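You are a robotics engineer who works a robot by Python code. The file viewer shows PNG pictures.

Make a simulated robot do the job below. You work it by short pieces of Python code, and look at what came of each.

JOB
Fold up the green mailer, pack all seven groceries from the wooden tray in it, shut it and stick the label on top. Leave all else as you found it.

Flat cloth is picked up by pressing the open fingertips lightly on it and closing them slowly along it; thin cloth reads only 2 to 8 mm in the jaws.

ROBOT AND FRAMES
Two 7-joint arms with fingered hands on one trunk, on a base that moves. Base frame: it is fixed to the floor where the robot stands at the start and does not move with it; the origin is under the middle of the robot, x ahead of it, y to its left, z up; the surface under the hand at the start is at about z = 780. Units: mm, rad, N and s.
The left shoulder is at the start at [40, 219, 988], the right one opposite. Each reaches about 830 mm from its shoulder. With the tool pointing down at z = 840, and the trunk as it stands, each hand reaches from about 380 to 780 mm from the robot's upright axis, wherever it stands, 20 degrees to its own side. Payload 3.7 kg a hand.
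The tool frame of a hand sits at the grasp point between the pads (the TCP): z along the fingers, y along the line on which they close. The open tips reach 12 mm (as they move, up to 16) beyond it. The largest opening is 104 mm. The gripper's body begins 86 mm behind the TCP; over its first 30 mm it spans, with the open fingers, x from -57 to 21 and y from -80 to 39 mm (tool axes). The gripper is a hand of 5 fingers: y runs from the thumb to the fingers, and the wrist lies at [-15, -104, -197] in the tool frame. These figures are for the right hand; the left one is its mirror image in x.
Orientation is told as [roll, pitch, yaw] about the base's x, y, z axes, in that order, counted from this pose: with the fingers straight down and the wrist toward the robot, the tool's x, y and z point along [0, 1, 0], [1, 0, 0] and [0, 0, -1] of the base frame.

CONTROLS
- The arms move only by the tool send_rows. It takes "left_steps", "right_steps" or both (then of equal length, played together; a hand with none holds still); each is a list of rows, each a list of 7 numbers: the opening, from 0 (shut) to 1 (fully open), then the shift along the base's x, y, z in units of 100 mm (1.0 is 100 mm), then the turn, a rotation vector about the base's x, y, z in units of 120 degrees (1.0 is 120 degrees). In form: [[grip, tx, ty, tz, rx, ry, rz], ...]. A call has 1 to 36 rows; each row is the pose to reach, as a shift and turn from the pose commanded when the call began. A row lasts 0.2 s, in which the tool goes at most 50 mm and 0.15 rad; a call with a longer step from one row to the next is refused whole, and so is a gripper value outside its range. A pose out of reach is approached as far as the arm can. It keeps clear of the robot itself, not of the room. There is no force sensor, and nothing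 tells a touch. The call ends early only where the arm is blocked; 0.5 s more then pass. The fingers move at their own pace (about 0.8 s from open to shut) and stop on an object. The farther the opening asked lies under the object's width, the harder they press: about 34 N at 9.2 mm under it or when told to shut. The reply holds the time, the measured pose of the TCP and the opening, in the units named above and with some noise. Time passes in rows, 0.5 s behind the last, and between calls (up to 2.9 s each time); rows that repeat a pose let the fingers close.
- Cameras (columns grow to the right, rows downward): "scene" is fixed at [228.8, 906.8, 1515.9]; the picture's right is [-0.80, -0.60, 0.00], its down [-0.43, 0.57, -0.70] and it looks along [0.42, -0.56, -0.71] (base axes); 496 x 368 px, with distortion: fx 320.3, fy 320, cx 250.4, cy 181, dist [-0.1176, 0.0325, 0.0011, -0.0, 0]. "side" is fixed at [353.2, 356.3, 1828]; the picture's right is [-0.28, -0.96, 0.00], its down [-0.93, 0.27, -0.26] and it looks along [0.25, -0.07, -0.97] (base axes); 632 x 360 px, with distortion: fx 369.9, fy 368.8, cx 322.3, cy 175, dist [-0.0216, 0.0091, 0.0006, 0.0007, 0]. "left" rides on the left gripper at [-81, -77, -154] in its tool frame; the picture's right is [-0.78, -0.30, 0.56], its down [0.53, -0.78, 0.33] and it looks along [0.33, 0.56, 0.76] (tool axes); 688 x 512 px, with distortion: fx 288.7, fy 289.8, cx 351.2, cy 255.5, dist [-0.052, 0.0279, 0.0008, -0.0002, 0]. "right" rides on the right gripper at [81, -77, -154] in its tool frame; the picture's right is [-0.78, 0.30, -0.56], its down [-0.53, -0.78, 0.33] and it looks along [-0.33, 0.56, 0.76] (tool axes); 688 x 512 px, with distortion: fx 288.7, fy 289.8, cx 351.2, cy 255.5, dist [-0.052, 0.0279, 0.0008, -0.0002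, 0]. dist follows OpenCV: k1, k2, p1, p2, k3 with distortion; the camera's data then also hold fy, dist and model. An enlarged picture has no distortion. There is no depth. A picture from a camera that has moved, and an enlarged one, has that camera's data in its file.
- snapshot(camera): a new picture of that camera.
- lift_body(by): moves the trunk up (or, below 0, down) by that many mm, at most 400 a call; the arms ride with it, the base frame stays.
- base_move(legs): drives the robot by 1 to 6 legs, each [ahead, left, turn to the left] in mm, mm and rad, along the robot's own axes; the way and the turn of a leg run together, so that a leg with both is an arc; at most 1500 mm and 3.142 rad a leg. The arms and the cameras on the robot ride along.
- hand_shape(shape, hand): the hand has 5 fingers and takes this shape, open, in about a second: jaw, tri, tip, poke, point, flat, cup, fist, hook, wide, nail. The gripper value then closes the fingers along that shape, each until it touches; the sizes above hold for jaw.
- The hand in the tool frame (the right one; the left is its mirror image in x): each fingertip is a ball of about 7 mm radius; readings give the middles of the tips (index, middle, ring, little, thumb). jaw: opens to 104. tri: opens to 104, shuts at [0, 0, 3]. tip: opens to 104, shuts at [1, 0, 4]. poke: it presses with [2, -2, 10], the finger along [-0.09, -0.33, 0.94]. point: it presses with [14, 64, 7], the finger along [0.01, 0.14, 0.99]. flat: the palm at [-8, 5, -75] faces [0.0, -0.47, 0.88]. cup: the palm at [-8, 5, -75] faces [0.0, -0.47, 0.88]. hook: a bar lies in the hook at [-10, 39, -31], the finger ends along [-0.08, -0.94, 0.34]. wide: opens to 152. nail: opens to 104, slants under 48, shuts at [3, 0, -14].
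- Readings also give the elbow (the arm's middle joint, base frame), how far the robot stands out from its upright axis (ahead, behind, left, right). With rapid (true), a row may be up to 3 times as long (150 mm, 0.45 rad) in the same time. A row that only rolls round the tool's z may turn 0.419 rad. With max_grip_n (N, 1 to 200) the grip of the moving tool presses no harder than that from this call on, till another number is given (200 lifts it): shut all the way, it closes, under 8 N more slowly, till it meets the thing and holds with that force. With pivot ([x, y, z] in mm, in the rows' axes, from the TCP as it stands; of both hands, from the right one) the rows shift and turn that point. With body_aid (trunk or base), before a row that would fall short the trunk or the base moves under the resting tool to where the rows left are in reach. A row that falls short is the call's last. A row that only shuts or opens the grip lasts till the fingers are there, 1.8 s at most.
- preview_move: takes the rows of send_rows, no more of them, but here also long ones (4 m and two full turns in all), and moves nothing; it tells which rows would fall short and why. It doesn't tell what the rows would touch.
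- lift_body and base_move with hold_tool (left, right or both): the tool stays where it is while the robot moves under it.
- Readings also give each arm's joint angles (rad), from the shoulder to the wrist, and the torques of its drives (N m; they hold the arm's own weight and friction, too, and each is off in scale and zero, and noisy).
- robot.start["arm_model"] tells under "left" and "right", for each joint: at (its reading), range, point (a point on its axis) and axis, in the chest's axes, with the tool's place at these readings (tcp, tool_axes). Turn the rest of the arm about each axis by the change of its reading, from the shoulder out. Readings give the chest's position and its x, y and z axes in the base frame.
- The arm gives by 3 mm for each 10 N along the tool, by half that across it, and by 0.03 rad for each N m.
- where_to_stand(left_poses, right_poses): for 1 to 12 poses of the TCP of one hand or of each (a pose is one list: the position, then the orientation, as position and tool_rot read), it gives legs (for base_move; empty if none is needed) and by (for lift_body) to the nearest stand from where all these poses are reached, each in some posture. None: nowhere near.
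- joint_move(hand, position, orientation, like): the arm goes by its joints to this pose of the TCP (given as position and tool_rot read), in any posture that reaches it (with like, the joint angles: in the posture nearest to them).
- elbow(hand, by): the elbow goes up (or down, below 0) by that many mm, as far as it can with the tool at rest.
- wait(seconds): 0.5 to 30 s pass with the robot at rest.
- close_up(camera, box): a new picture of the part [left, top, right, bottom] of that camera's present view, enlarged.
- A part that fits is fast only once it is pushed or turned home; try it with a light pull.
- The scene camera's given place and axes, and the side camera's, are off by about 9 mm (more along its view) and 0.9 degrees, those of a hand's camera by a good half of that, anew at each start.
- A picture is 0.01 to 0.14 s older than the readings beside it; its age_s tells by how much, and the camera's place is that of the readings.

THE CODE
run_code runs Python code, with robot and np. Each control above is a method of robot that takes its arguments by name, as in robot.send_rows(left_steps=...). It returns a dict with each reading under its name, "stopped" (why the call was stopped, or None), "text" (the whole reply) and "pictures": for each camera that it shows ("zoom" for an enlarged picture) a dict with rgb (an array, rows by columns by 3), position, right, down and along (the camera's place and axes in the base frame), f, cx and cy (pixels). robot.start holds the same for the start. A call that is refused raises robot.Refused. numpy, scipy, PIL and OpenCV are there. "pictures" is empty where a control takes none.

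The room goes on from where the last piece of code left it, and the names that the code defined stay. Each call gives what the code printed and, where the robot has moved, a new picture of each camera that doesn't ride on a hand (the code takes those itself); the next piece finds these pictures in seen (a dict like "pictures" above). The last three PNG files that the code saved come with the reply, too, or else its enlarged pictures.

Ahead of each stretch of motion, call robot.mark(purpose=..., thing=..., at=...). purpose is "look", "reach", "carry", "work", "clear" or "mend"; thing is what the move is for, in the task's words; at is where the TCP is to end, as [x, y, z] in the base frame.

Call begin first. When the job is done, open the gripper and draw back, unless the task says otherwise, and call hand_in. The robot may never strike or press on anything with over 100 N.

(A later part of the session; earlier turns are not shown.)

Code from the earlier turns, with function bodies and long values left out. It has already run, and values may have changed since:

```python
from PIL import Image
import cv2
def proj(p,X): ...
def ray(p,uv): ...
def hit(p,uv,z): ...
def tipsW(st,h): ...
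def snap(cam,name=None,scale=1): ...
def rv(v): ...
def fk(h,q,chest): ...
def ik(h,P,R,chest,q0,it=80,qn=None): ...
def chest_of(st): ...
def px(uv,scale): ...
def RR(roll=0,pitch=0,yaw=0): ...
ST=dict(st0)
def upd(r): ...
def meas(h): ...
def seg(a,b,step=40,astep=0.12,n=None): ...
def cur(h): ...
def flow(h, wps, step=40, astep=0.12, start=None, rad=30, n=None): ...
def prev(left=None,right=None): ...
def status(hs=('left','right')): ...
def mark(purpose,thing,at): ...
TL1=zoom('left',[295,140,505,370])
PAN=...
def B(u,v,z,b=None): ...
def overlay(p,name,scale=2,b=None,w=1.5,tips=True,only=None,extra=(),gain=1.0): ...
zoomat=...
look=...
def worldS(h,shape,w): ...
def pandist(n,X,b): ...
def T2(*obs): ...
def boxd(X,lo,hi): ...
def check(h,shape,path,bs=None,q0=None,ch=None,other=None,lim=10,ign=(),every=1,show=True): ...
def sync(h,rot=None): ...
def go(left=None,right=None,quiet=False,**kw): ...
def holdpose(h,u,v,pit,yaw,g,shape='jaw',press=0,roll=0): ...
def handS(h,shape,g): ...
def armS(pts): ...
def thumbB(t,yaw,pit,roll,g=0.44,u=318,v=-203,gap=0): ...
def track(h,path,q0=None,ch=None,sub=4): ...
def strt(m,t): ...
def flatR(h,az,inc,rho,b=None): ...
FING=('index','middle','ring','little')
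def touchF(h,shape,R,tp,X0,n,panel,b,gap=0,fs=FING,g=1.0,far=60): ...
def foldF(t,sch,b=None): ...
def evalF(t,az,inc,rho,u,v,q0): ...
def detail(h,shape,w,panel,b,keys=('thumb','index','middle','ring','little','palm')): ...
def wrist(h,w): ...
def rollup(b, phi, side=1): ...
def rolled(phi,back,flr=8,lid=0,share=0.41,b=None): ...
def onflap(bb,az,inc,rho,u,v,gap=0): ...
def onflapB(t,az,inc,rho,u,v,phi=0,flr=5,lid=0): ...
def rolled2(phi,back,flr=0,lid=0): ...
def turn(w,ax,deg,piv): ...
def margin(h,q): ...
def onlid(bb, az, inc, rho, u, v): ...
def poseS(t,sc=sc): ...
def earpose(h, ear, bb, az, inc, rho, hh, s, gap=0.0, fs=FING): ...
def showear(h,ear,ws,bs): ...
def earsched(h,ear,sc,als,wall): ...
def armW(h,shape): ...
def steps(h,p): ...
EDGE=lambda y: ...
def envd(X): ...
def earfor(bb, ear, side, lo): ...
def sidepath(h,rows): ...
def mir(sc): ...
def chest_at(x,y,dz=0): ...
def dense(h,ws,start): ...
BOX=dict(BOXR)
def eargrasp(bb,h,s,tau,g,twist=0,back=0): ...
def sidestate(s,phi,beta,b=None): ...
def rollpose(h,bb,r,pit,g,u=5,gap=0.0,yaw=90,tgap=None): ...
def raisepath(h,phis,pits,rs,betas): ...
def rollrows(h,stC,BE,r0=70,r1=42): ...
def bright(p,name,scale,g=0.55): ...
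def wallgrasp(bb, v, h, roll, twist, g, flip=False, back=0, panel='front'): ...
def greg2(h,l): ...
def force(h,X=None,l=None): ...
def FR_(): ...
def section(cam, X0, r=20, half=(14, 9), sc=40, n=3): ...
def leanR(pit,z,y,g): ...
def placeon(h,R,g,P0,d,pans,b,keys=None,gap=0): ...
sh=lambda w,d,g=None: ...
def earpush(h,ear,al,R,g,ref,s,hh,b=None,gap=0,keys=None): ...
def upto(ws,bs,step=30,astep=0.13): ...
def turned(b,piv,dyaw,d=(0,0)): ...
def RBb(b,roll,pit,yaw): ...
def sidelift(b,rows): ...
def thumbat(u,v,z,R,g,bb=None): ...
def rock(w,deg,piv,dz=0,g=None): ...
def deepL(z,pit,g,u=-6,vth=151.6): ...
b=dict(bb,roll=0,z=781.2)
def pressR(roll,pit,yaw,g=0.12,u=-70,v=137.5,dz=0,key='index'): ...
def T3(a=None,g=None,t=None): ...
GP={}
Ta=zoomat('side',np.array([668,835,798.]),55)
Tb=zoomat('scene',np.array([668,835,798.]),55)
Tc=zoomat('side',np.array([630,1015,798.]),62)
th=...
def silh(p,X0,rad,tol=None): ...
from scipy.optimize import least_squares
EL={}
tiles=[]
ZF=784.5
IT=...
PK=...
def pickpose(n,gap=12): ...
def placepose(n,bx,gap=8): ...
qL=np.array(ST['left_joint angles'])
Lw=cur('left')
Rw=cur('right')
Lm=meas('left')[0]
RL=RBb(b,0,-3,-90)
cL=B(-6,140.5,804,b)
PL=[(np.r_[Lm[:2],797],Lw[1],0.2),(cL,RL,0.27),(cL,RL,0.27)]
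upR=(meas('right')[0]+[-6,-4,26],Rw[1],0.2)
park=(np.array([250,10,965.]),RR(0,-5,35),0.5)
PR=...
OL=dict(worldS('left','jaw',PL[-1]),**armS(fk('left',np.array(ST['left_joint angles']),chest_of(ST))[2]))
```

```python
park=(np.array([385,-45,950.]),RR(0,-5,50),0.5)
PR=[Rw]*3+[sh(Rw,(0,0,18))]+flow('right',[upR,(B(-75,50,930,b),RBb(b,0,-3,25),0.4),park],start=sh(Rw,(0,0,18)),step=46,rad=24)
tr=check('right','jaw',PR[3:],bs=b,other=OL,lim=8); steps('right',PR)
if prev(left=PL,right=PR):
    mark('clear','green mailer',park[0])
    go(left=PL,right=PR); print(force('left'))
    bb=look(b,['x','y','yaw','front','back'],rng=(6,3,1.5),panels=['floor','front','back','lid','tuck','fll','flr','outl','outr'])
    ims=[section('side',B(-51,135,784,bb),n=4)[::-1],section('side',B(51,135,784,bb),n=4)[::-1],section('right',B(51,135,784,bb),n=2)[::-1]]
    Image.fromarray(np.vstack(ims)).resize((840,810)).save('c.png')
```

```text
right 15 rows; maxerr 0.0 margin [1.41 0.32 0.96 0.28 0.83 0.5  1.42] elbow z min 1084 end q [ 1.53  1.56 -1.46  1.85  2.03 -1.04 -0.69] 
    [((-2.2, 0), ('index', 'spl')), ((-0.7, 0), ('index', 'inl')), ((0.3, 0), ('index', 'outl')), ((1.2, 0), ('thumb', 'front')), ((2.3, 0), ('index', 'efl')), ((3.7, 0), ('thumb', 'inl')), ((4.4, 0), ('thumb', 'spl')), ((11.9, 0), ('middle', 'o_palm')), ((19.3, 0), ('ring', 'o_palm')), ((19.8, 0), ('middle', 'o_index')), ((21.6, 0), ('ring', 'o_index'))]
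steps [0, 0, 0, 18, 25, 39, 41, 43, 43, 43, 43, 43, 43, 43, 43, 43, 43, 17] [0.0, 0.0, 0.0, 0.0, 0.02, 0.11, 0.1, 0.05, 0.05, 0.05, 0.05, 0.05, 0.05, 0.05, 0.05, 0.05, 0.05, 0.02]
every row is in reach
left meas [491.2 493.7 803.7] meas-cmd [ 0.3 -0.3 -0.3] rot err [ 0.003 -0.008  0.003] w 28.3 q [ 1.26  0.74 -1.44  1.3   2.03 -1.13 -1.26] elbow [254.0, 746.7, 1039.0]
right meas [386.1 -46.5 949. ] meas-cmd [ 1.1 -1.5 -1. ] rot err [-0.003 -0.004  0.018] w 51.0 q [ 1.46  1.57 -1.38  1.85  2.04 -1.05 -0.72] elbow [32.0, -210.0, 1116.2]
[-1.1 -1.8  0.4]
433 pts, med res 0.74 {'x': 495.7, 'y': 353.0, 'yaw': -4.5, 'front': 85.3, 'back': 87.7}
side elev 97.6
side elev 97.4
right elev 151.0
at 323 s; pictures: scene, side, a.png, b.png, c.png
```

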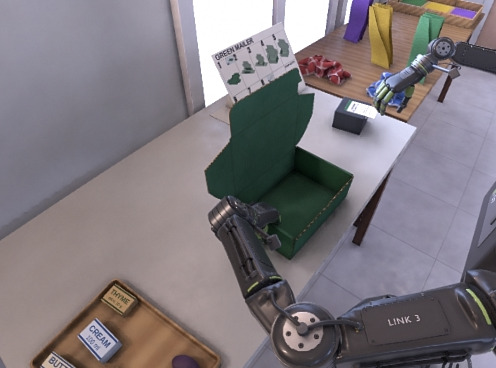

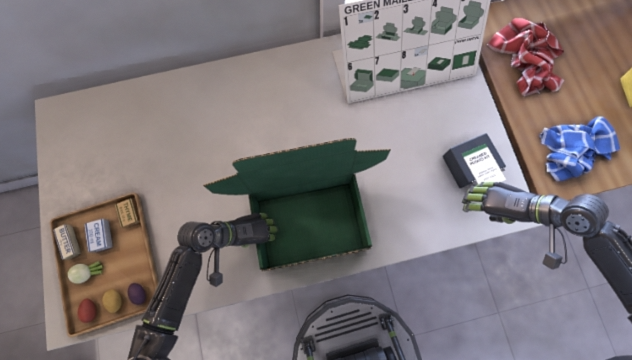

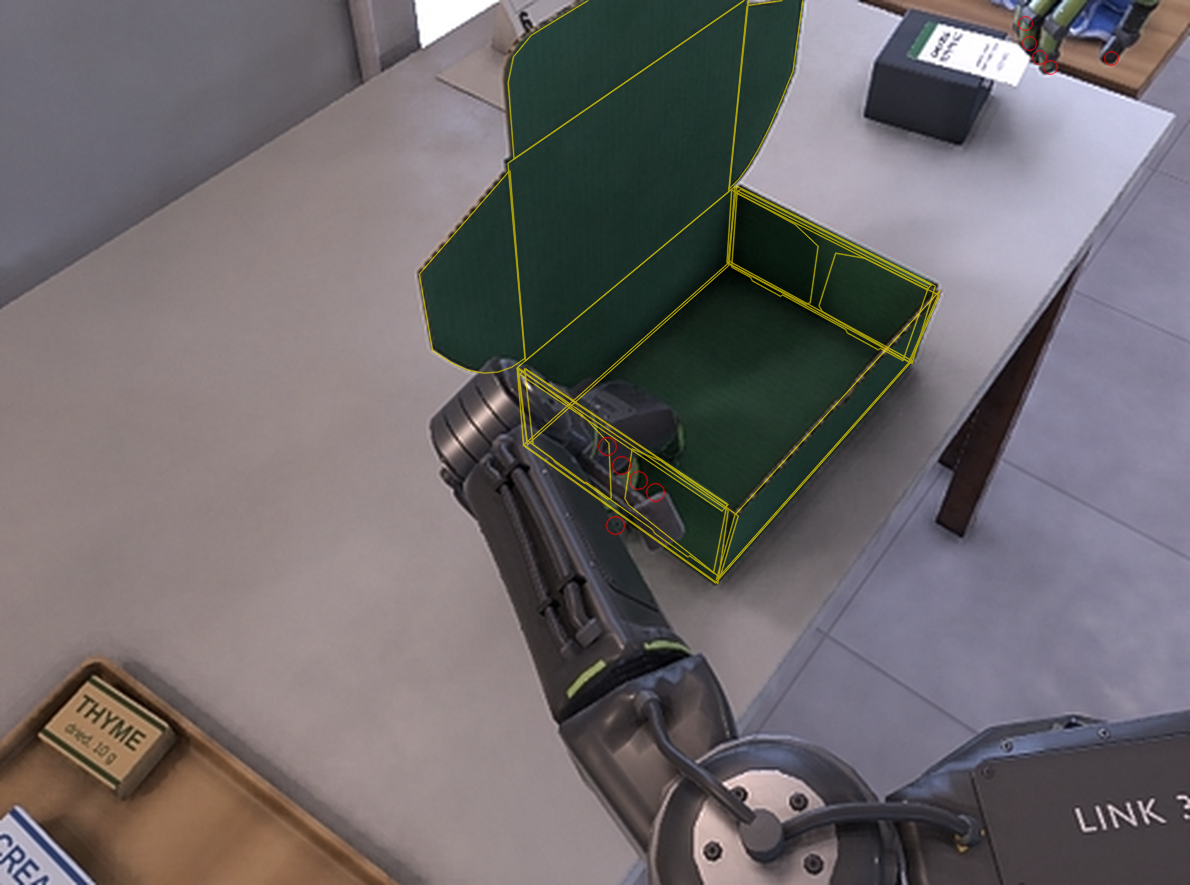

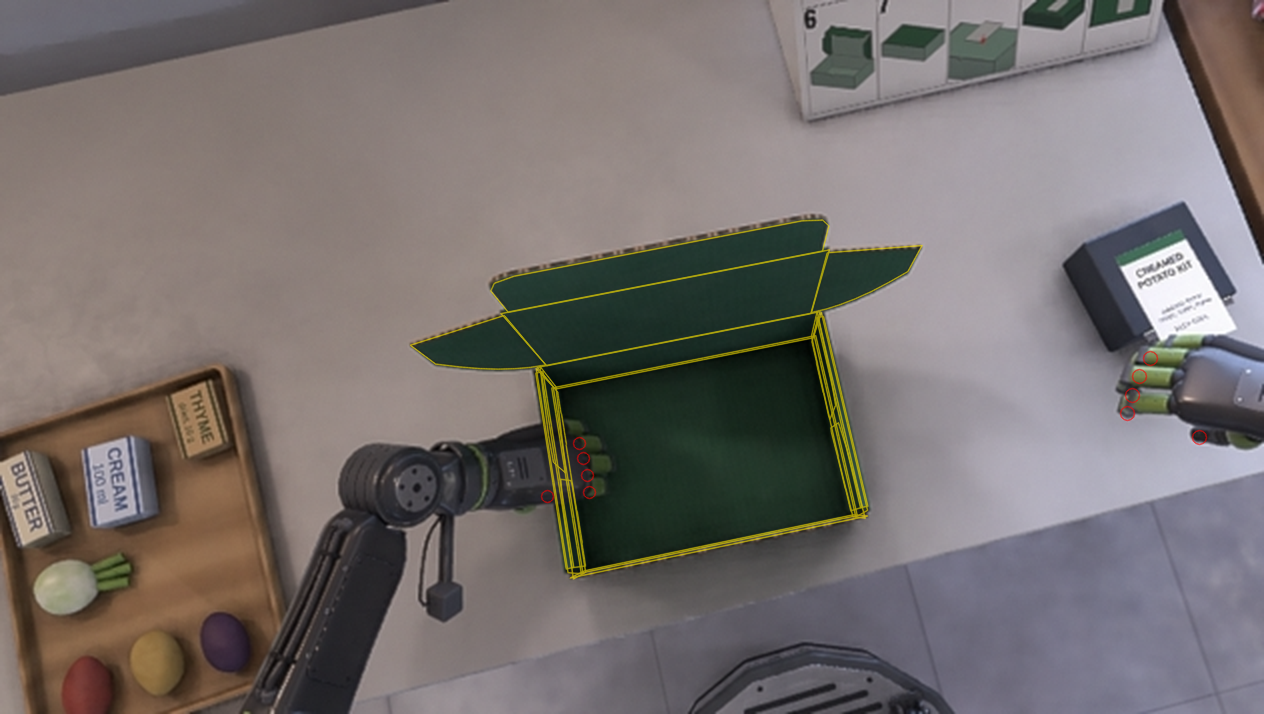

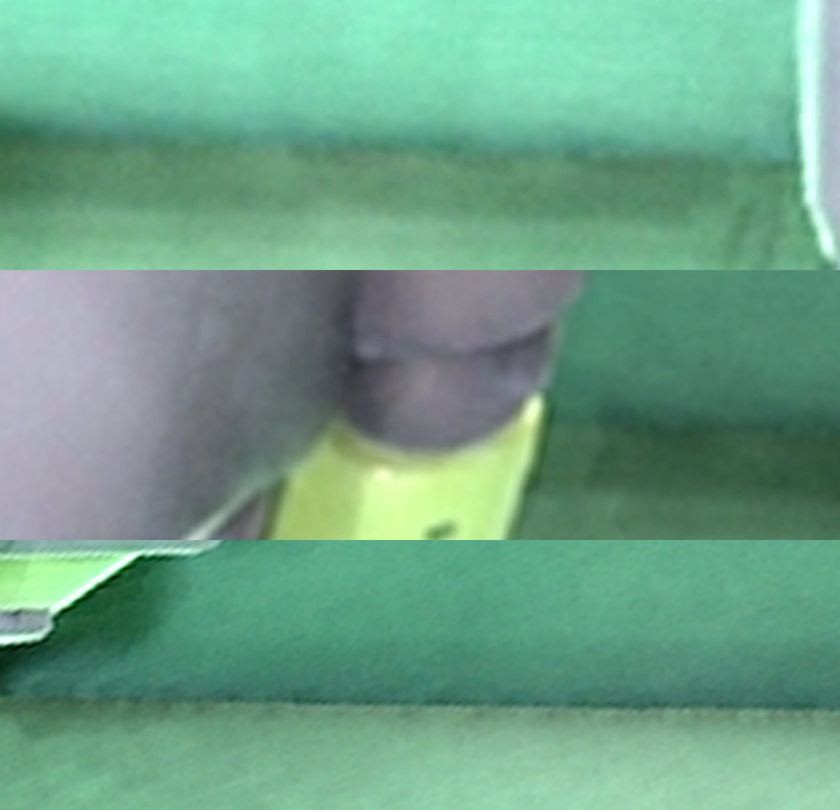

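```python
b=dict(bb); BOX.update({k:b[k] for k in('x','y','yaw','front','back')}); BOX.update(outl=90,spl=90,inl=90,efl=90,ebl=90)
b=dict(BOX)
Lw=cur('left'); dB=np.array([125,240,0.])
e1=sh(Lw,(0,116,0)); e2=sh(Lw,(0,107,14),0.34); e3=sh(Lw,(-4,107,104),0.4)
pre=sh(pickpose('red potato'),np.array([0,0,100])-dB)
P1=flow('left',[e1],step=28); P2=flow('left',[e2,e3,(pre[0]+[90,-70,22],pre[1],0.5),pre],start=e1,step=42,rad=18)
b2=dict(b,y=b['y']+106,x=b['x'])
tr=check('left','jaw',P1+P2,bs=[dict(b,y=b['y']+max(0,w[0][1]-Lw[0][1]-10)) for w in P1]+[b2]*len(P2),lim=8)
if prev(left=P1+P2):
    mark('carry','green mailer',e1[0]); go(left=P1,quiet=True)
    mark('clear','green mailer',pre[0]); go(left=P2)
    bb=look(b2,['x','y','yaw','front','back'],rng=(16,10,6,3,1.5),panels=['floor','front','back','lid','tuck','fll','flr','outl','outr'])
```

```text
left 15 rows; maxerr 0.0 margin [1.56 0.95 1.14 0.8  0.64 0.57 1.46] elbow z min 1041 end q [ 1.33  1.62 -1.39  1.72  2.22 -1.43 -1.48] 
    [((-2.1, 5), ('little', 'inl')), ((-1.8, 5), ('middle', 'inl')), ((-1.6, 0), ('ring', 'inl')), ((-1.5, 5), ('index', 'inl')), ((-0.8, 5), ('little', 'spl')), ((-0.5, 5), ('palm', 'spl')), ((0.8, 0), ('palm', 'inl')), ((1.5, 5), ('palm', 'outl')), ((1.6, 5), ('little', 'ebl')), ((1.9, 5), ('middle', 'efl')), ((2.1, 0), ('ring', 'ebl')), ((2.2, 5), ('index', 'efl'))]
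every row is in reach
left meas [306.5 743.1 903.2] meas-cmd [ 1.  -1.   0.7] rot err [ 0.007 -0.004 -0.006] w 52.3 q [ 1.26  1.62 -1.32  1.73  2.21 -1.42 -1.47] elbow [23.4, 861.9, 1118.5]
533 pts, med res 0.73 {'x': 501.3, 'y': 461.7, 'yaw': -2.4, 'front': 89.1, 'back': 87.6}
at 328 s; pictures: scene, side, a.png, b.png
```

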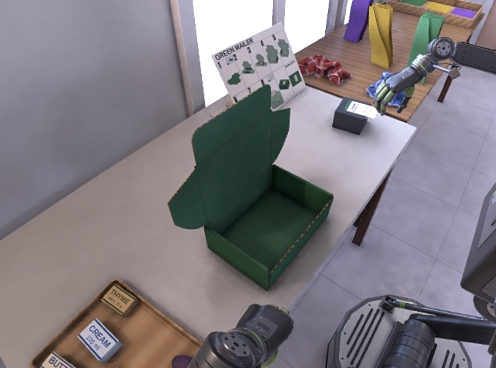

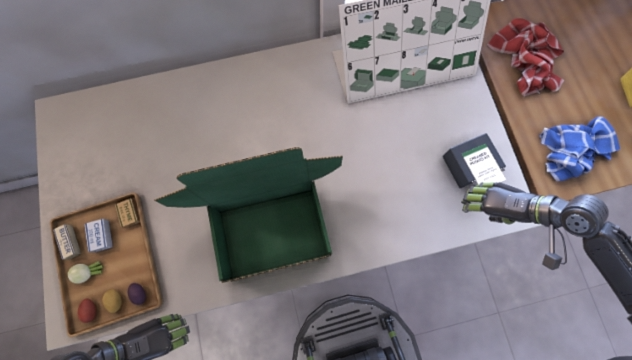

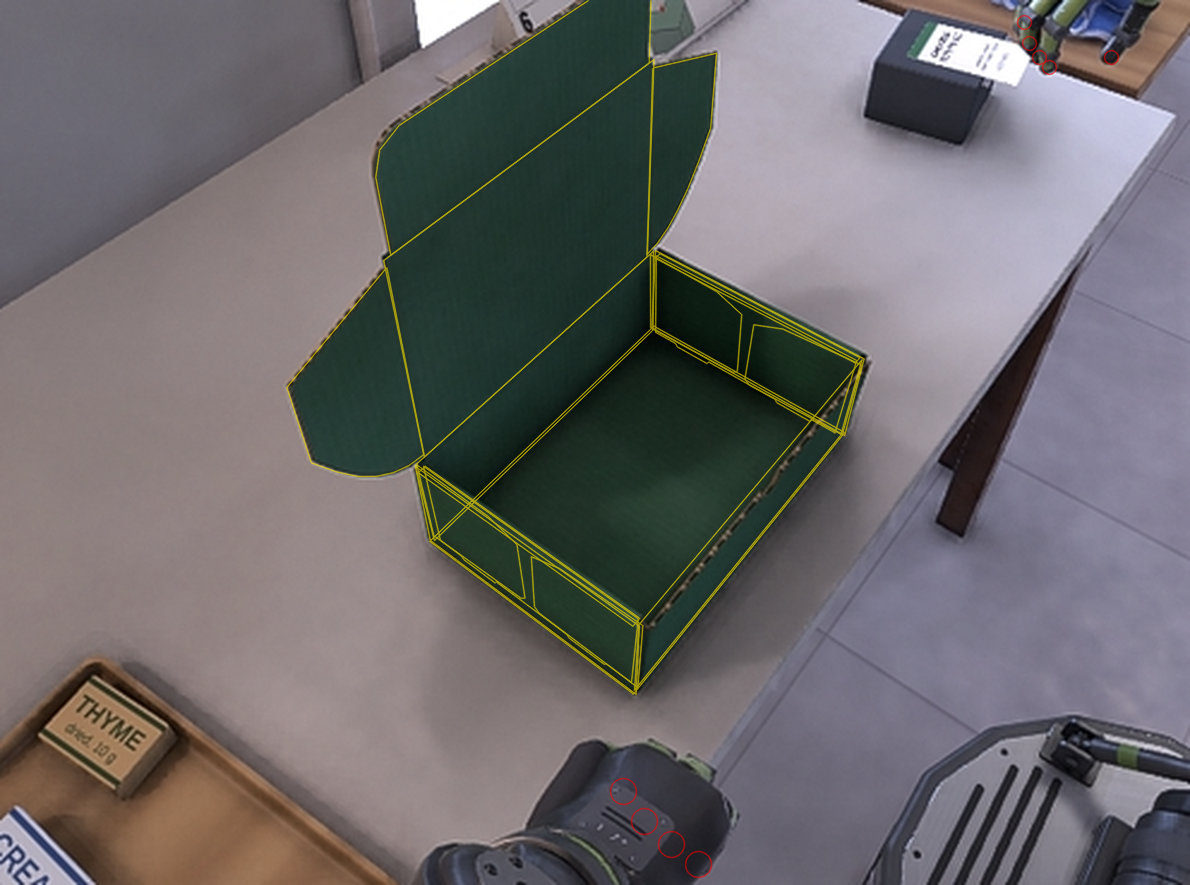

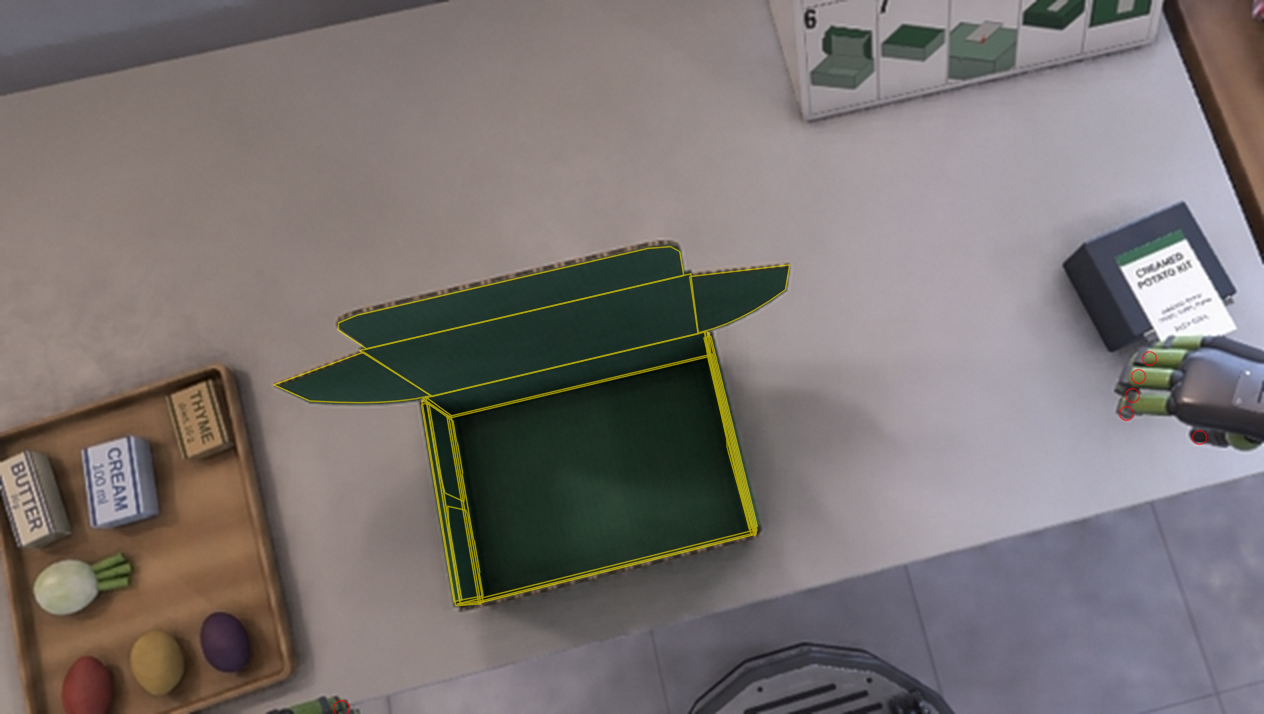

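```python
b=dict(bb,front=85.2); BOX.update({k:b[k] for k in('x','y','yaw','front','back')})
ims=[section('side',B(-51,135,784,b),n=3)[::-1],section('side',B(51,135,784,b),n=3)[::-1],section('right',B(51,135,784,b),n=2)[::-1],section('scene',B(-51,-135,784,b),n=3),section('scene',B(51,-135,784,b),n=3)]
Image.fromarray(np.vstack(ims)).resize((672,1080)).save('c.png')
Z=zoomat('right',B(0,135,800,b),110); bright(Z,'r.png',1.5)
```

```text
side elev 103.2
side elev 103.2
right elev 155.0
scene elev 52.3
scene elev 52.3
at 328 s; pictures: c.png, r.png
```

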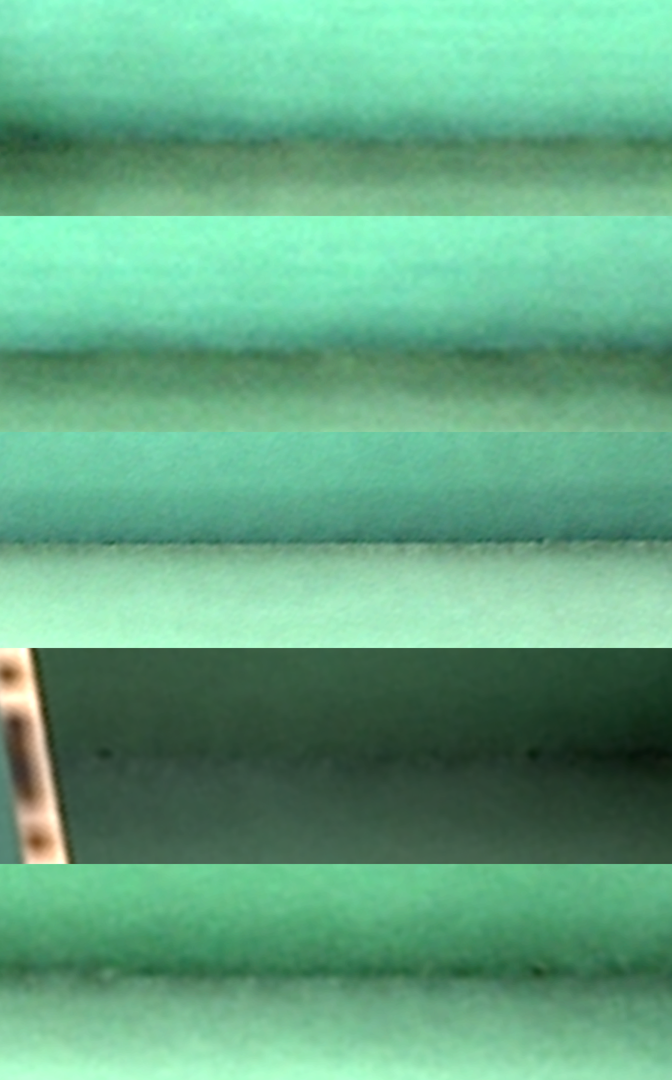

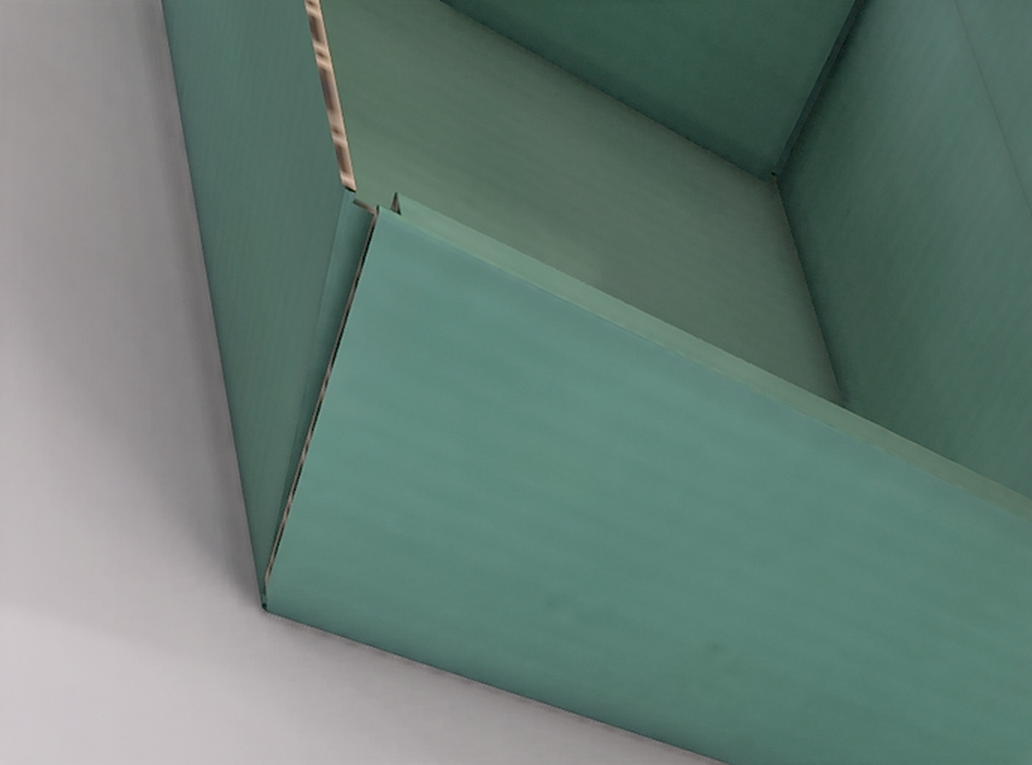

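```python
for s in (0.5,1.0):
    for h in('right','left'):
        S=armW(h,'jaw'); A=np.vstack(list(S.values())); X=A[:,:3]+dB*s
        print(s,h,{n:round(float((pandist(n,X,b)-A[:,3]).min())) for n in('flr','fll','outr','outl','front')},{k:round(float((v-A[:,3]).min())) for k,v in envd(X).items()})
mark('reach','red potato',pickpose('red potato')[0]+[0,0,100])
r=upd(robot.base_move(legs=[[125,240,0]])); print(r['stopped'],r['robot x, y, heading'])
sync('left'); sync('right'); status()
Zl=snap('left'); ex=[np.r_[v['c'],ZF+v['size'][2]/2] for v in IT.values()]
overlay(Zl,'l.png',1.5,b=b,extra=ex)
```

```text
0.5 right {'flr': 166, 'fll': 491, 'outr': 220, 'outl': 499, 'front': 238} {'table': 157, 'disp': 149, 'card': 362, 'tray': 673, 'goods': 674}
0.5 left {'flr': 523, 'fll': 243, 'outr': 472, 'outl': 206, 'front': 209} {'table': 112, 'disp': 817, 'card': 807, 'tray': 89, 'goods': 50}
1.0 right {'flr': 39, 'fll': 361, 'outr': 111, 'outl': 379, 'front': 178} {'table': 157, 'disp': 256, 'card': 314, 'tray': 554, 'goods': 550}
1.0 left {'flr': 597, 'fll': 299, 'outr': 526, 'outl': 322, 'front': 327} {'table': 112, 'disp': 899, 'card': 884, 'tray': 89, 'goods': 47}
None [103.5, 567.2, -0.004]
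sync left [437.  983.3 903.1] meas-cmd [0.6 0.1 0.3] rot [ 0.008 -0.006 -0.002] fit 1.21
sync right [515.1 193.6 949.5] meas-cmd [-0.3  1.3  0.3] rot [-0.009 -0.008  0.002] fit 1.09
left meas [437.6 983.4 903.4] meas-cmd [0.6 0.1 0.3] rot err [0. 0. 0.] w 52.3 q [ 1.26  1.62 -1.32  1.73  2.22 -1.42 -1.47] elbow [154.3, 1103.1, 1117.1]
right meas [514.8 194.9 949.8] meas-cmd [-0.3  1.3  0.3] rot err [0. 0. 0.] w 51.0 q [ 1.46  1.56 -1.38  1.85  2.04 -1.06 -0.71] elbow [163.7, 26.7, 1113.6]
at 330 s; pictures: scene, side, l.png
```

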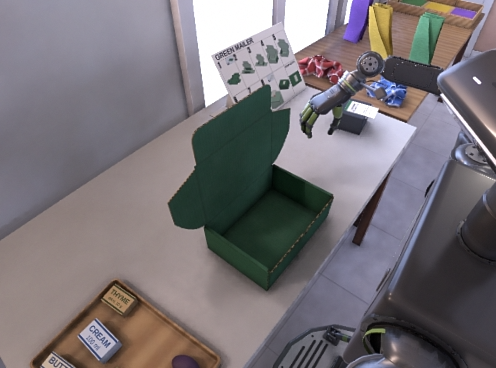

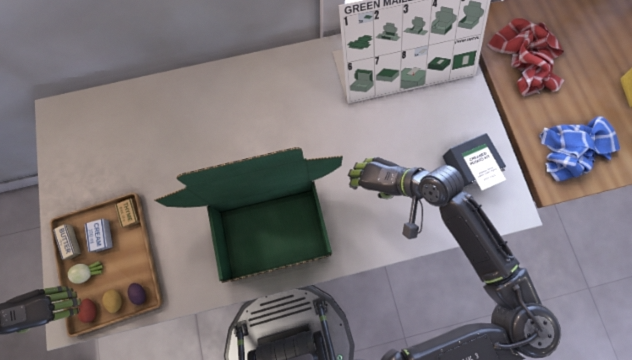

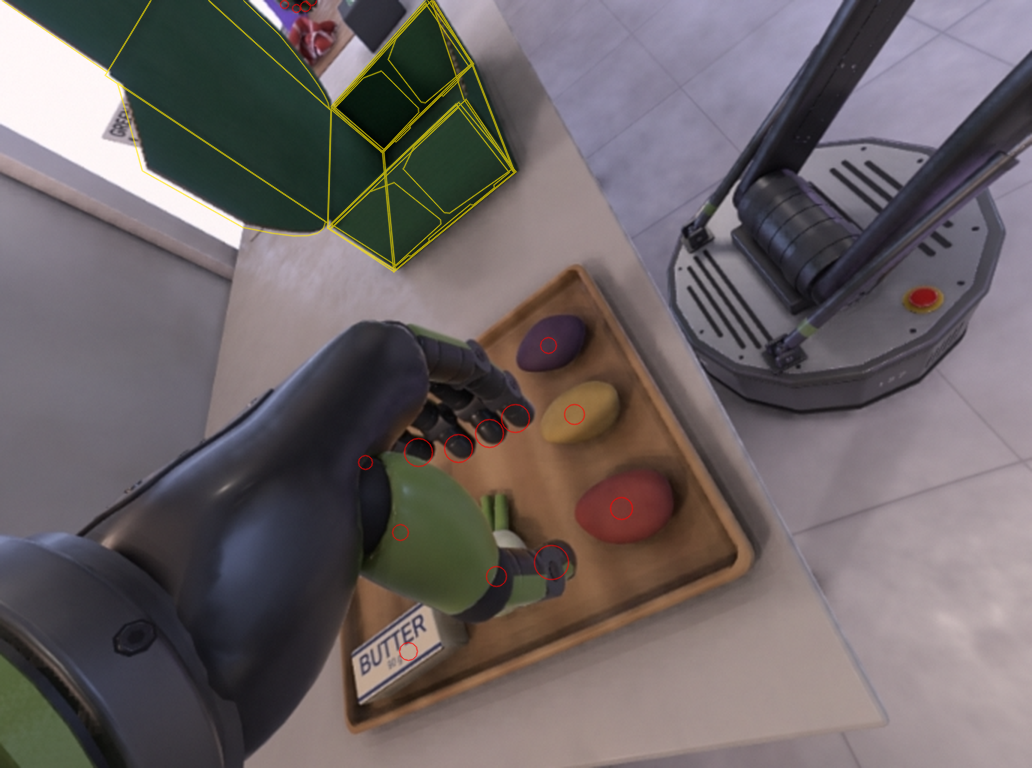

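```python
def fitell(obs,x0,zf=ZF):
    def res(x):
        R=rv([0,0,x[6]]); out=[]
        for p,c in obs:
            d=ray(p,c[::max(1,len(c)//80)])@R/x[3:6]; o=(p['position']-x[:3])@R/x[3:6]; d/=np.linalg.norm(d,axis=1)[:,None]
            out.append((np.linalg.norm(np.cross(d,o),axis=1)-1)*22)
        return np.r_[np.concatenate(out),(x[2]-x[5]-zf)*2]
    s=least_squares(res,x0,loss='soft_l1'); print(s.x[:6].round(1),np.degrees(s.x[6]).round(1),np.abs(res(s.x)).mean().round(2)); return s.x
tiles=[]
for k,n in(('red','red potato'),('yel','yellow potato'),('pur','purple potato')):
    X0=np.r_[IT[n]['c'],801.]; Z=zoomat('side',X0,55); Z2=zoomat('left',X0,55); obs=[(Z,silh(Z,X0,31)),(Z2,silh(Z2,X0,29))]
    if k!='red': obs.append((TL1,silh(TL1,X0,32)))
    EL[k]=fitell(obs,np.r_[X0,31,21,17,0.1])
    for p,c in obs[:2]:
        im=p['rgb'].copy(); cv2.polylines(im,[c.astype(np.int32)],True,(255,0,0),1); u,v=c.mean(0).astype(int); r=int((c.max(0)-c.min(0)).max()*0.7)
        tiles.append(np.array(Image.fromarray(im).crop((u-r,v-r,u+r,v+r)).resize((300,300))))
Image.fromarray(np.vstack([np.hstack(tiles[0::2]),np.hstack(tiles[1::2])])).save('a.png')
```

```text
[432.6 983.8 798.4  31.5  21.   14. ] -6.5 0.85
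[439.9 915.1 798.6  30.6  21.8  17. ] 9.4 1.11
[439.6 848.8 799.9  30.5  20.8  17.4] 11.2 0.74
at 330 s; pictures: a.png
```

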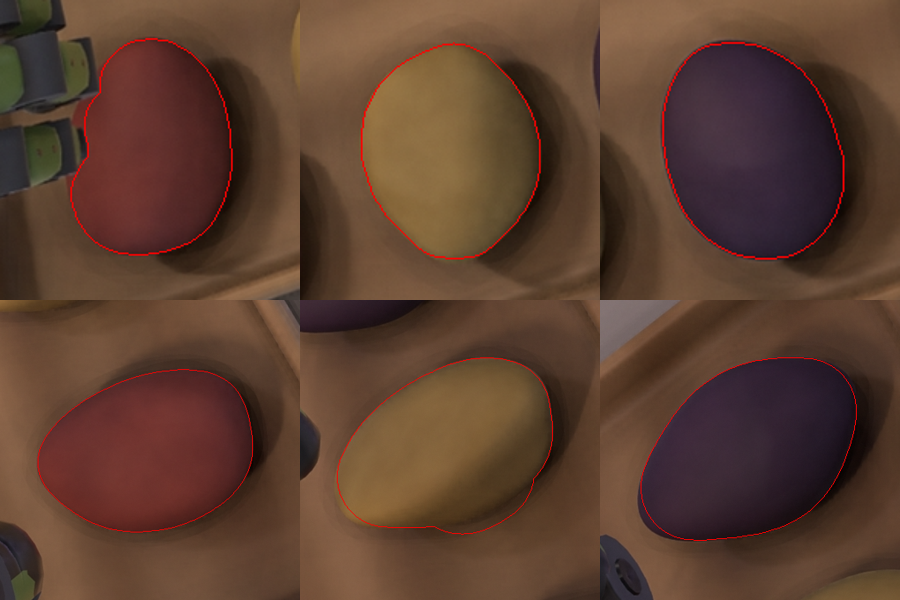

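```python
IT['red potato'].update(c=(432.0,984.0),yaw=-4,size=(62,42,31)); IT['yellow potato'].update(c=(439.8,914.2),yaw=10,size=(61,43,33)); IT['purple potato'].update(c=(439.8,848.8),yaw=12,size=(61,42,33))
for v in IT.values(): v['z']=ZF
PK.update({'red potato':(-92,42,3,17,(-43,-68,0),-90),'yellow potato':(-80,43,3,18,(-43,-3,0),-90),'purple potato':(-78,42,3,18,(-43,61,0),-90)})
def itemd(it,X):
    Y=(X-np.r_[it['c'],it['z']+it['size'][2]/2])@rv([0,0,np.radians(it['yaw'])]); hs=np.array(it['size'])/2
    if it['kind']=='b': return boxd(Y,-hs,hs)
    k0=np.linalg.norm(Y/hs,axis=1); k1=np.linalg.norm(Y/hs**2,axis=1); return k0*(k0-1)/k1
TRC=np.array([[719.5,809.3],[708.5,1057.],[385.5,1044.],[396.5,794.]])
def trayd(X):
    d=np.full(len(X),1e3)
    for a,c in zip(TRC,np.roll(TRC,-1,0)):
        t=np.clip((X[:,:2]-a)@(c-a)/((c-a)@(c-a)),0,1); q=a+t[:,None]*(c-a); d=np.minimum(d,np.hypot(np.linalg.norm(X[:,:2]-q,axis=1),np.maximum(X[:,2]-795,0))-3)
    return d
def clr(w,items,bx,skip=None,lim=9):
    S=worldS('left','jaw',w); out={}
    for k,v in S.items():
        D={n:pandist(n,v[:,:3],bx) for n in PAN if n not in('efl','efr','ebl','ebr','outl','outr')}; D['rim']=trayd(v[:,:3]); D.update({n:itemd(it,v[:,:3]) for n,it in items.items() if n!=skip})
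        for n,d in D.items():
            d=float((d-v[:,3]).min())
            if d<lim and d<out.get(n,(1e3,))[0]: out[n]=(round(d,1),k)
    return out
import copy
sim=copy.deepcopy(IT)
for n in PK:
    print(n,'pick',clr(pickpose(n),sim,b,n))
    hy,wd,off,hz,pl,py=PK[n]; sim[n].update(c=tuple(B(pl[0],pl[1],0,b)[:2]),z=782.5+pl[2],yaw=sim[n]['yaw']+b['yaw']+py-hy)
    print('     place',clr(placepose(n,b),sim,b,n))
Z=snap('side'); overlay(zoomat('side',np.array([560,930,800.]),185),'a.png',1.6,only=[],tips=False,extra=[np.r_[c,796] for c in TRC])
```

```text
red potato pick {'yellow potato': (0.1, 'middle')}
     place {'floor': (5.8, 'middle'), 'inr': (8.5, 'middle')}
yellow potato pick {'purple potato': (-0.2, 'middle')}
     place {'floor': (6.8, 'middle'), 'red potato': (-0.2, 'middle')}
purple potato pick {'rim': (8.6, 'index')}
     place {'floor': (6.8, 'middle'), 'yellow potato': (-1.9, 'middle')}
butter pick {'rim': (1.0, 'thumb')}
     place {'floor': (7.8, 'middle'), 'inr': (8.4, 'middle'), 'lid': (3.1, 'wrist')}
cream pick {}
     place {'butter': (-5.0, 'middle'), 'floor': (8.8, 'middle'), 'lid': (3.1, 'wrist')}
fennel pick {}
     place {'floor': (7.8, 'middle'), 'cream': (-7.8, 'middle'), 'fll': (3.1, 'wrist')}
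thyme pick {'rim': (-2.5, 'middle')}
     place {'cream': (8.0, 'middle'), 'back': (2.1, 'middle'), 'lid': (2.7, 'middle')}
at 330 s; pictures: a.png
```

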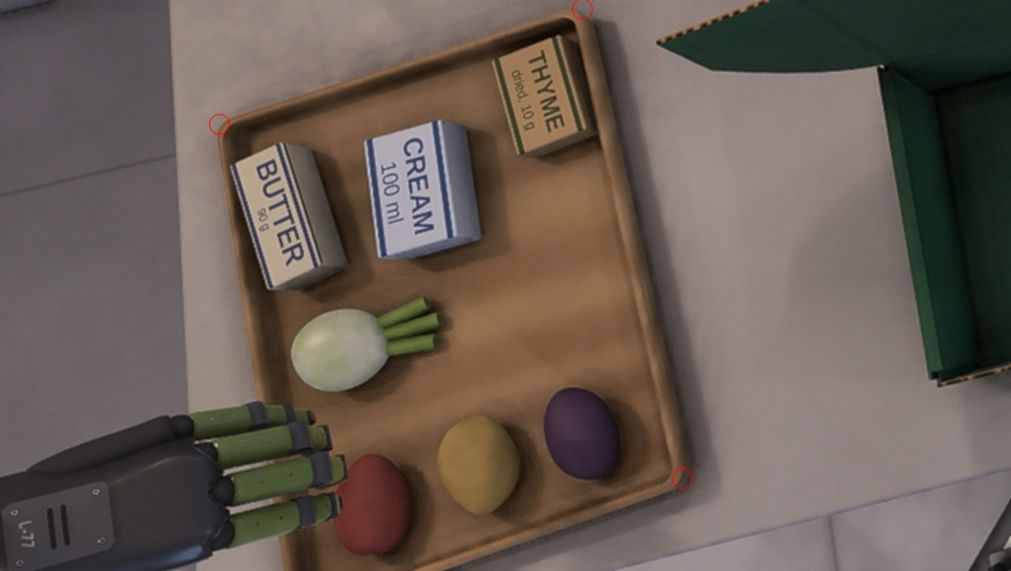

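```python
for wd in (42,50,58):
    S=handS('left','jaw',wd/104); F=np.vstack([S[k] for k in FING]); T=S['thumb']; Pm_=S['palm']
    row=[]
    for z in (0,10,15,20,30,45,60,75):
        ex=lambda A,s:max([s*a[1]+np.sqrt(a[3]**2-(a[2]+z)**2) for a in A if abs(a[2]+z)<a[3]] or [0])
        row.append((z,round(ex(F,1)-wd/2),round(ex(np.vstack([T,Pm_]),-1)-wd/2)))
    print(wd,row)
PK2=dict(PK)
def tryplan(PKx):
    global PK
    old=PK; PK=PKx; sim=copy.deepcopy(IT)
    for n in PK:
        a=clr(pickpose(n,10),sim,b,n); hy,wd,off,hz,pl,py=PK[n]; sim[n].update(c=tuple(B(pl[0],pl[1],0,b)[:2]),z=782.5+pl[2],yaw=sim[n]['yaw']+b['yaw']+py-hy)
        c=clr(placepose(n,b,7),sim,b,n); c.pop('floor',0); print(n,'pick',a,'\n     place',c)
    PK=old
tryplan({'red potato':(-92,42,3,17,(-44,66,0),-90),'yellow potato':(-80,43,3,18,(-44,-1,0),-90),'purple potato':(-78,42,3,18,(-44,-68,0),-90),
'butter':(-79.2,34.5,12,20,(42,72,0),-90),'cream':(-90,49,12,21,(42,8,0),-90),'fennel':(2,51,3,18,(33,-64,0),-90),'thyme':(6.6,69.5,3,20,(20,8,30),0)})
```

```text
42 [(0, 19, 15), (10, 25, 17), (15, 27, 17), (20, 29, 18), (30, 33, 18), (45, 33, 18), (60, 29, 18), (75, 24, 18)]
50 [(0, 18, 15), (10, 24, 16), (15, 26, 17), (20, 28, 17), (30, 31, 17), (45, 31, 16), (60, 26, 15), (75, 21, 15)]
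58 [(0, 18, 15), (10, 23, 15), (15, 25, 16), (20, 26, 16), (30, 29, 15), (45, 29, 14), (60, 23, 13), (75, 17, 12)]
red potato pick {'yellow potato': (0.8, 'middle')} 
     place {}
yellow potato pick {'purple potato': (0.4, 'middle')} 
     place {'red potato': (6.0, 'thumb')}
purple potato pick {} 
     place {'inr': (8.7, 'middle'), 'yellow potato': (5.7, 'thumb')}
butter pick {'rim': (2.7, 'thumb')} 
     place {'fll': (5.1, 'wrist')}
cream pick {} 
     place {'butter': (3.0, 'thumb'), 'lid': (5.2, 'wrist'), 'fll': (8.5, 'wrist')}
fennel pick {} 
     place {'cream': (2.8, 'thumb'), 'lid': (5.1, 'wrist')}
thyme pick {'rim': (-1.1, 'middle')} 
     place {}
at 330 s; pictures: none, as the robot has not moved
```

```python
PK={'red potato':(-92,42,3,17,(-44,75,0),-90),'yellow potato':(-80,43,3,18,(-44,5,0),-90),'purple potato':(-78,42,3,18,(-44,-65,0),-90),
'butter':(-79.2,34.5,12,20,(41,79,0),-90),'cream':(-90,49,12,21,(41,12,0),-90),'fennel':(2,51,3,18,(32,-62,0),-90),'thyme':(6.6,69.5,3,20,(20,12,30),0)}
def grab(n,w,f=12):
    go(left=[(w[0],w[1],0.0)],max_grip_n=f)
    print('tips',[(w[1].T@(X-meas('left')[0])).round(0).tolist() for X in tipsW(ST,'left')],force('left'))
n='red potato'; w=pickpose(n,11); w=sh(w,-w[1][:,1]*1.5)
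P=flow('left',[sh(w,(0,0,45)),w],step=34,rad=16)
mark('reach',n,w[0]); go(left=P,quiet=True); grab(n,w)
Zl=snap('left'); bright(Zl,'l.png',1.3)
```

```text
left meas [428.3 985.5 801.3] meas-cmd [-0.8 -0.1 -0.2] rot err [ 0.004 -0.003  0.003] w 34.0 q [ 1.09  1.55 -1.45  1.66  2.21 -1.23 -1.72] elbow [172.0, 1103.3, 1101.7]
tips [[-6.0, 24.0, 4.0], [11.0, 25.0, 4.0], [27.0, 21.0, 1.0], [43.0, 21.0, -11.0], [-1.0, -24.0, 3.0]] [-0.2 -1.1 -0.6]
at 333 s; pictures: scene, side, l.png
```

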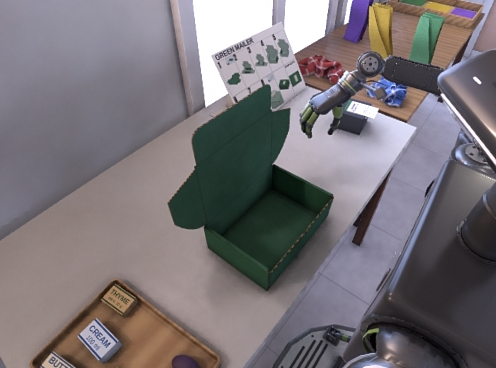

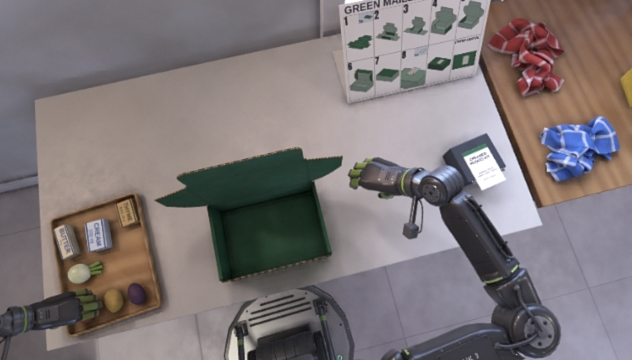

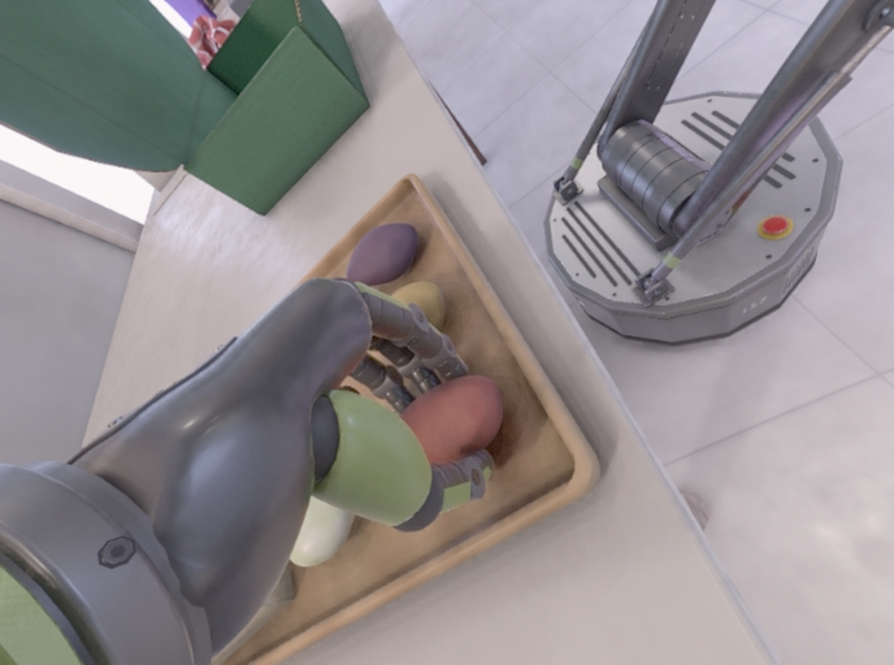

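```python
ZC=918
def carry(n,stop=0,via=None,zc=ZC):
    w0=cur('left'); wp=placepose(n,b); wp=(wp[0],wp[1],0.0)
    top=(np.r_[wp[0][:2],zc],wp[1],0.0); d=top[0]-w0[0]; d[2]=0; L=np.linalg.norm(d); d/=L
    wps=[sh(w0,(0,0,42))]+(via or [])
    # reach carrying height before the left wall
    yw=B(0,144,0,b)[1]+95
    a=wps[-1]; s=np.clip((a[0][1]-yw)/(a[0][1]-top[0][1]),0.3,0.9); m=seg(a,top,n=100)[int(s*100)-1]; wps.append((np.r_[m[0][:2],zc],m[1],0.0))
    wps+=[top,sh(wp,(0,0,max(stop,14)))]
    P=flow('left',wps,step=44,rad=22)
    if stop==0: P+=[sh(wp,(0,0,5)),sh(wp,(0,0,0.3))]
    return P
def pathclr(P,items,skip=None,held=None,lim=8):
    out={}
    for i,w in enumerate(P):
        w_=(w[0],w[1],held/104 if held else w[2])
        for n,v in clr(w_,items,b,skip,lim).items():
            if v[0]<out.get(n,(1e3,))[0]: out[n]=v+(i,)
    return out
P=carry(n,stop=25); print(len(P),pathclr(P,IT,n,42))
if prev(left=P):
    mark('carry',n,placepose(n,b)[0]); go(left=P)
    Zl=snap('left'); bright(Zl,'l.png',1.3)
```

```text
15 {}
every row is in reach
left meas [457.9 538.1 824.5] meas-cmd [ 0.5 -0.5 -0. ] rot err [0.001 0.002 0.002] w 31.8 q [ 1.28  0.55 -1.55  1.97  1.44 -0.91 -0.23] elbow [416.7, 931.2, 1032.0]
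at 337 s; pictures: scene, side, l.png
```

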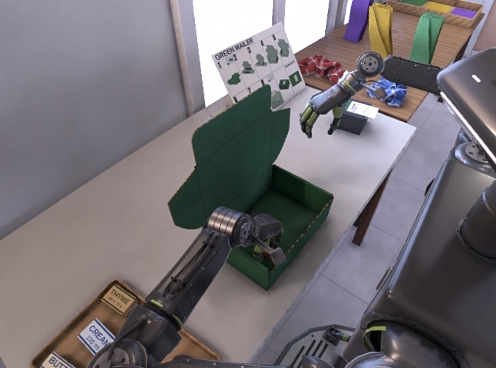

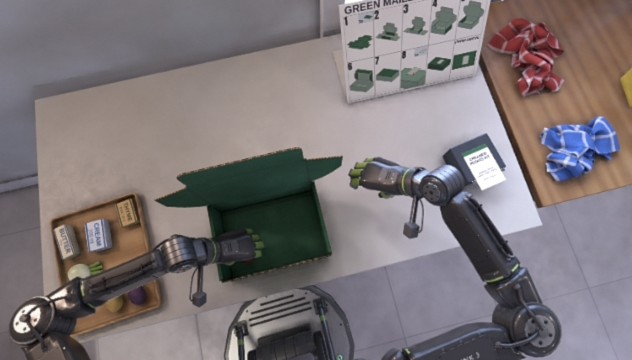

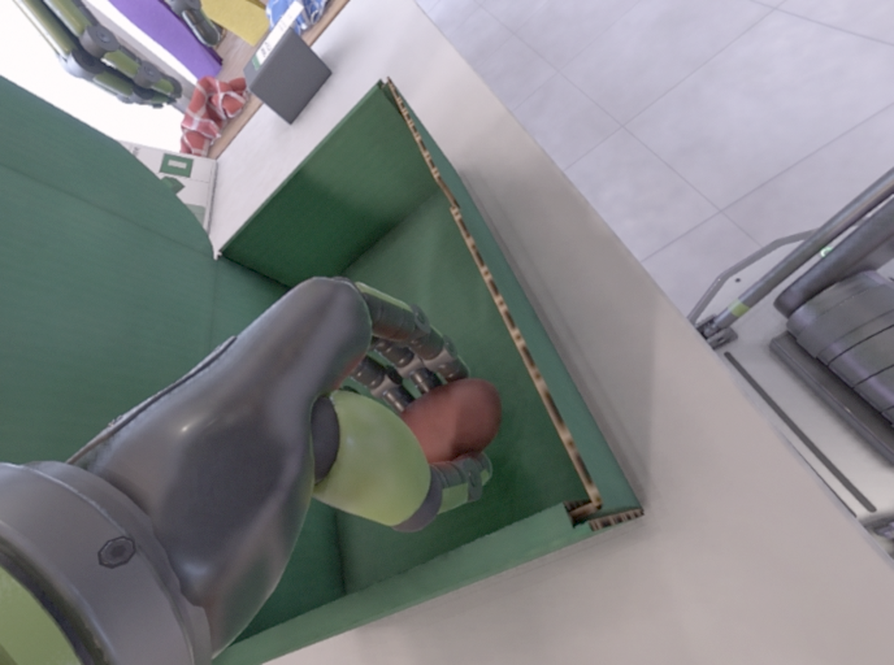

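```python
def placed(n):
    hy,wd,off,hz,pl,py=PK[n]; IT[n].update(c=tuple(B(pl[0],pl[1],0,b)[:2]),z=782.5+pl[2],yaw=IT[n]['yaw']+b['yaw']+py-hy)
def letgo(n,gap=8):
    w=cur('left'); mark('clear',n,w[0]+[0,0,100]); go(left=[(w[0],w[1],(PK[n][1]+gap)/104)],quiet=True); placed(n)
def fetch(w,via=None,zc=905,above=48):
    w0=cur('left'); top=(np.r_[w0[0][:2],zc],w0[1],w0[2]); pre=sh(w,(0,0,above))
    yw=B(0,144,0,b)[1]+75; nxt=(via or [pre])[0]; s=np.clip((yw-top[0][1])/(nxt[0][1]-top[0][1]),0.15,0.8); m=seg(top,nxt,n=100)[int(s*100)-1]
    P=flow('left',[top,(np.r_[m[0][:2],zc],m[1],w[2])]+(via or [])+[pre,w],step=44,rad=20)
    return P
wp=placepose(n,b); wp=(wp[0],wp[1],0.0)
mark('carry',n,wp[0]); go(left=[sh(wp,(0,0,11)),sh(wp,(0,0,3)),sh(wp,(0,0,0.3))]); print(force('left'))
letgo(n,6)
n='yellow potato'; w=pickpose(n,9); w=sh(w,-w[1][:,1]*1.5)
P=fetch(w); print(len(P),pathclr(P,IT,None,lim=5))
if prev(left=P):
    mark('reach',n,w[0]); go(left=P,quiet=True); grab(n,w)
    Zl=snap('left'); bright(Zl,'l.png',1.3)
```

```text
left meas [457.3 538.  800.3] meas-cmd [-0.1 -0.6  0.5] rot err [0.001 0.002 0.003] w 31.9 q [ 1.24  0.54 -1.58  1.94  1.39 -0.88 -0.25] elbow [412.9, 929.2, 1021.5]
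[-3.5  0.7  4.3]
13 {'yellow potato': (3.3, 'index', 12), 'purple potato': (1.8, 'middle', 12)}
every row is in reach
left meas [438.5 915.7 802.7] meas-cmd [1.9 0.5 0.2] rot err [-0.001  0.002 -0.003] w 32.2 q [ 1.03  1.55 -1.4   1.89  2.11 -0.97 -1.35] elbow [171.3, 1104.1, 1103.6]
tips [[-7.0, 23.0, 4.0], [11.0, 23.0, 4.0], [27.0, 18.0, 0.0], [41.0, 20.0, -11.0], [-1.0, -26.0, 3.0]] [-0.2 -2.3 -1.8]
at 344 s; pictures: scene, side, l.png
```

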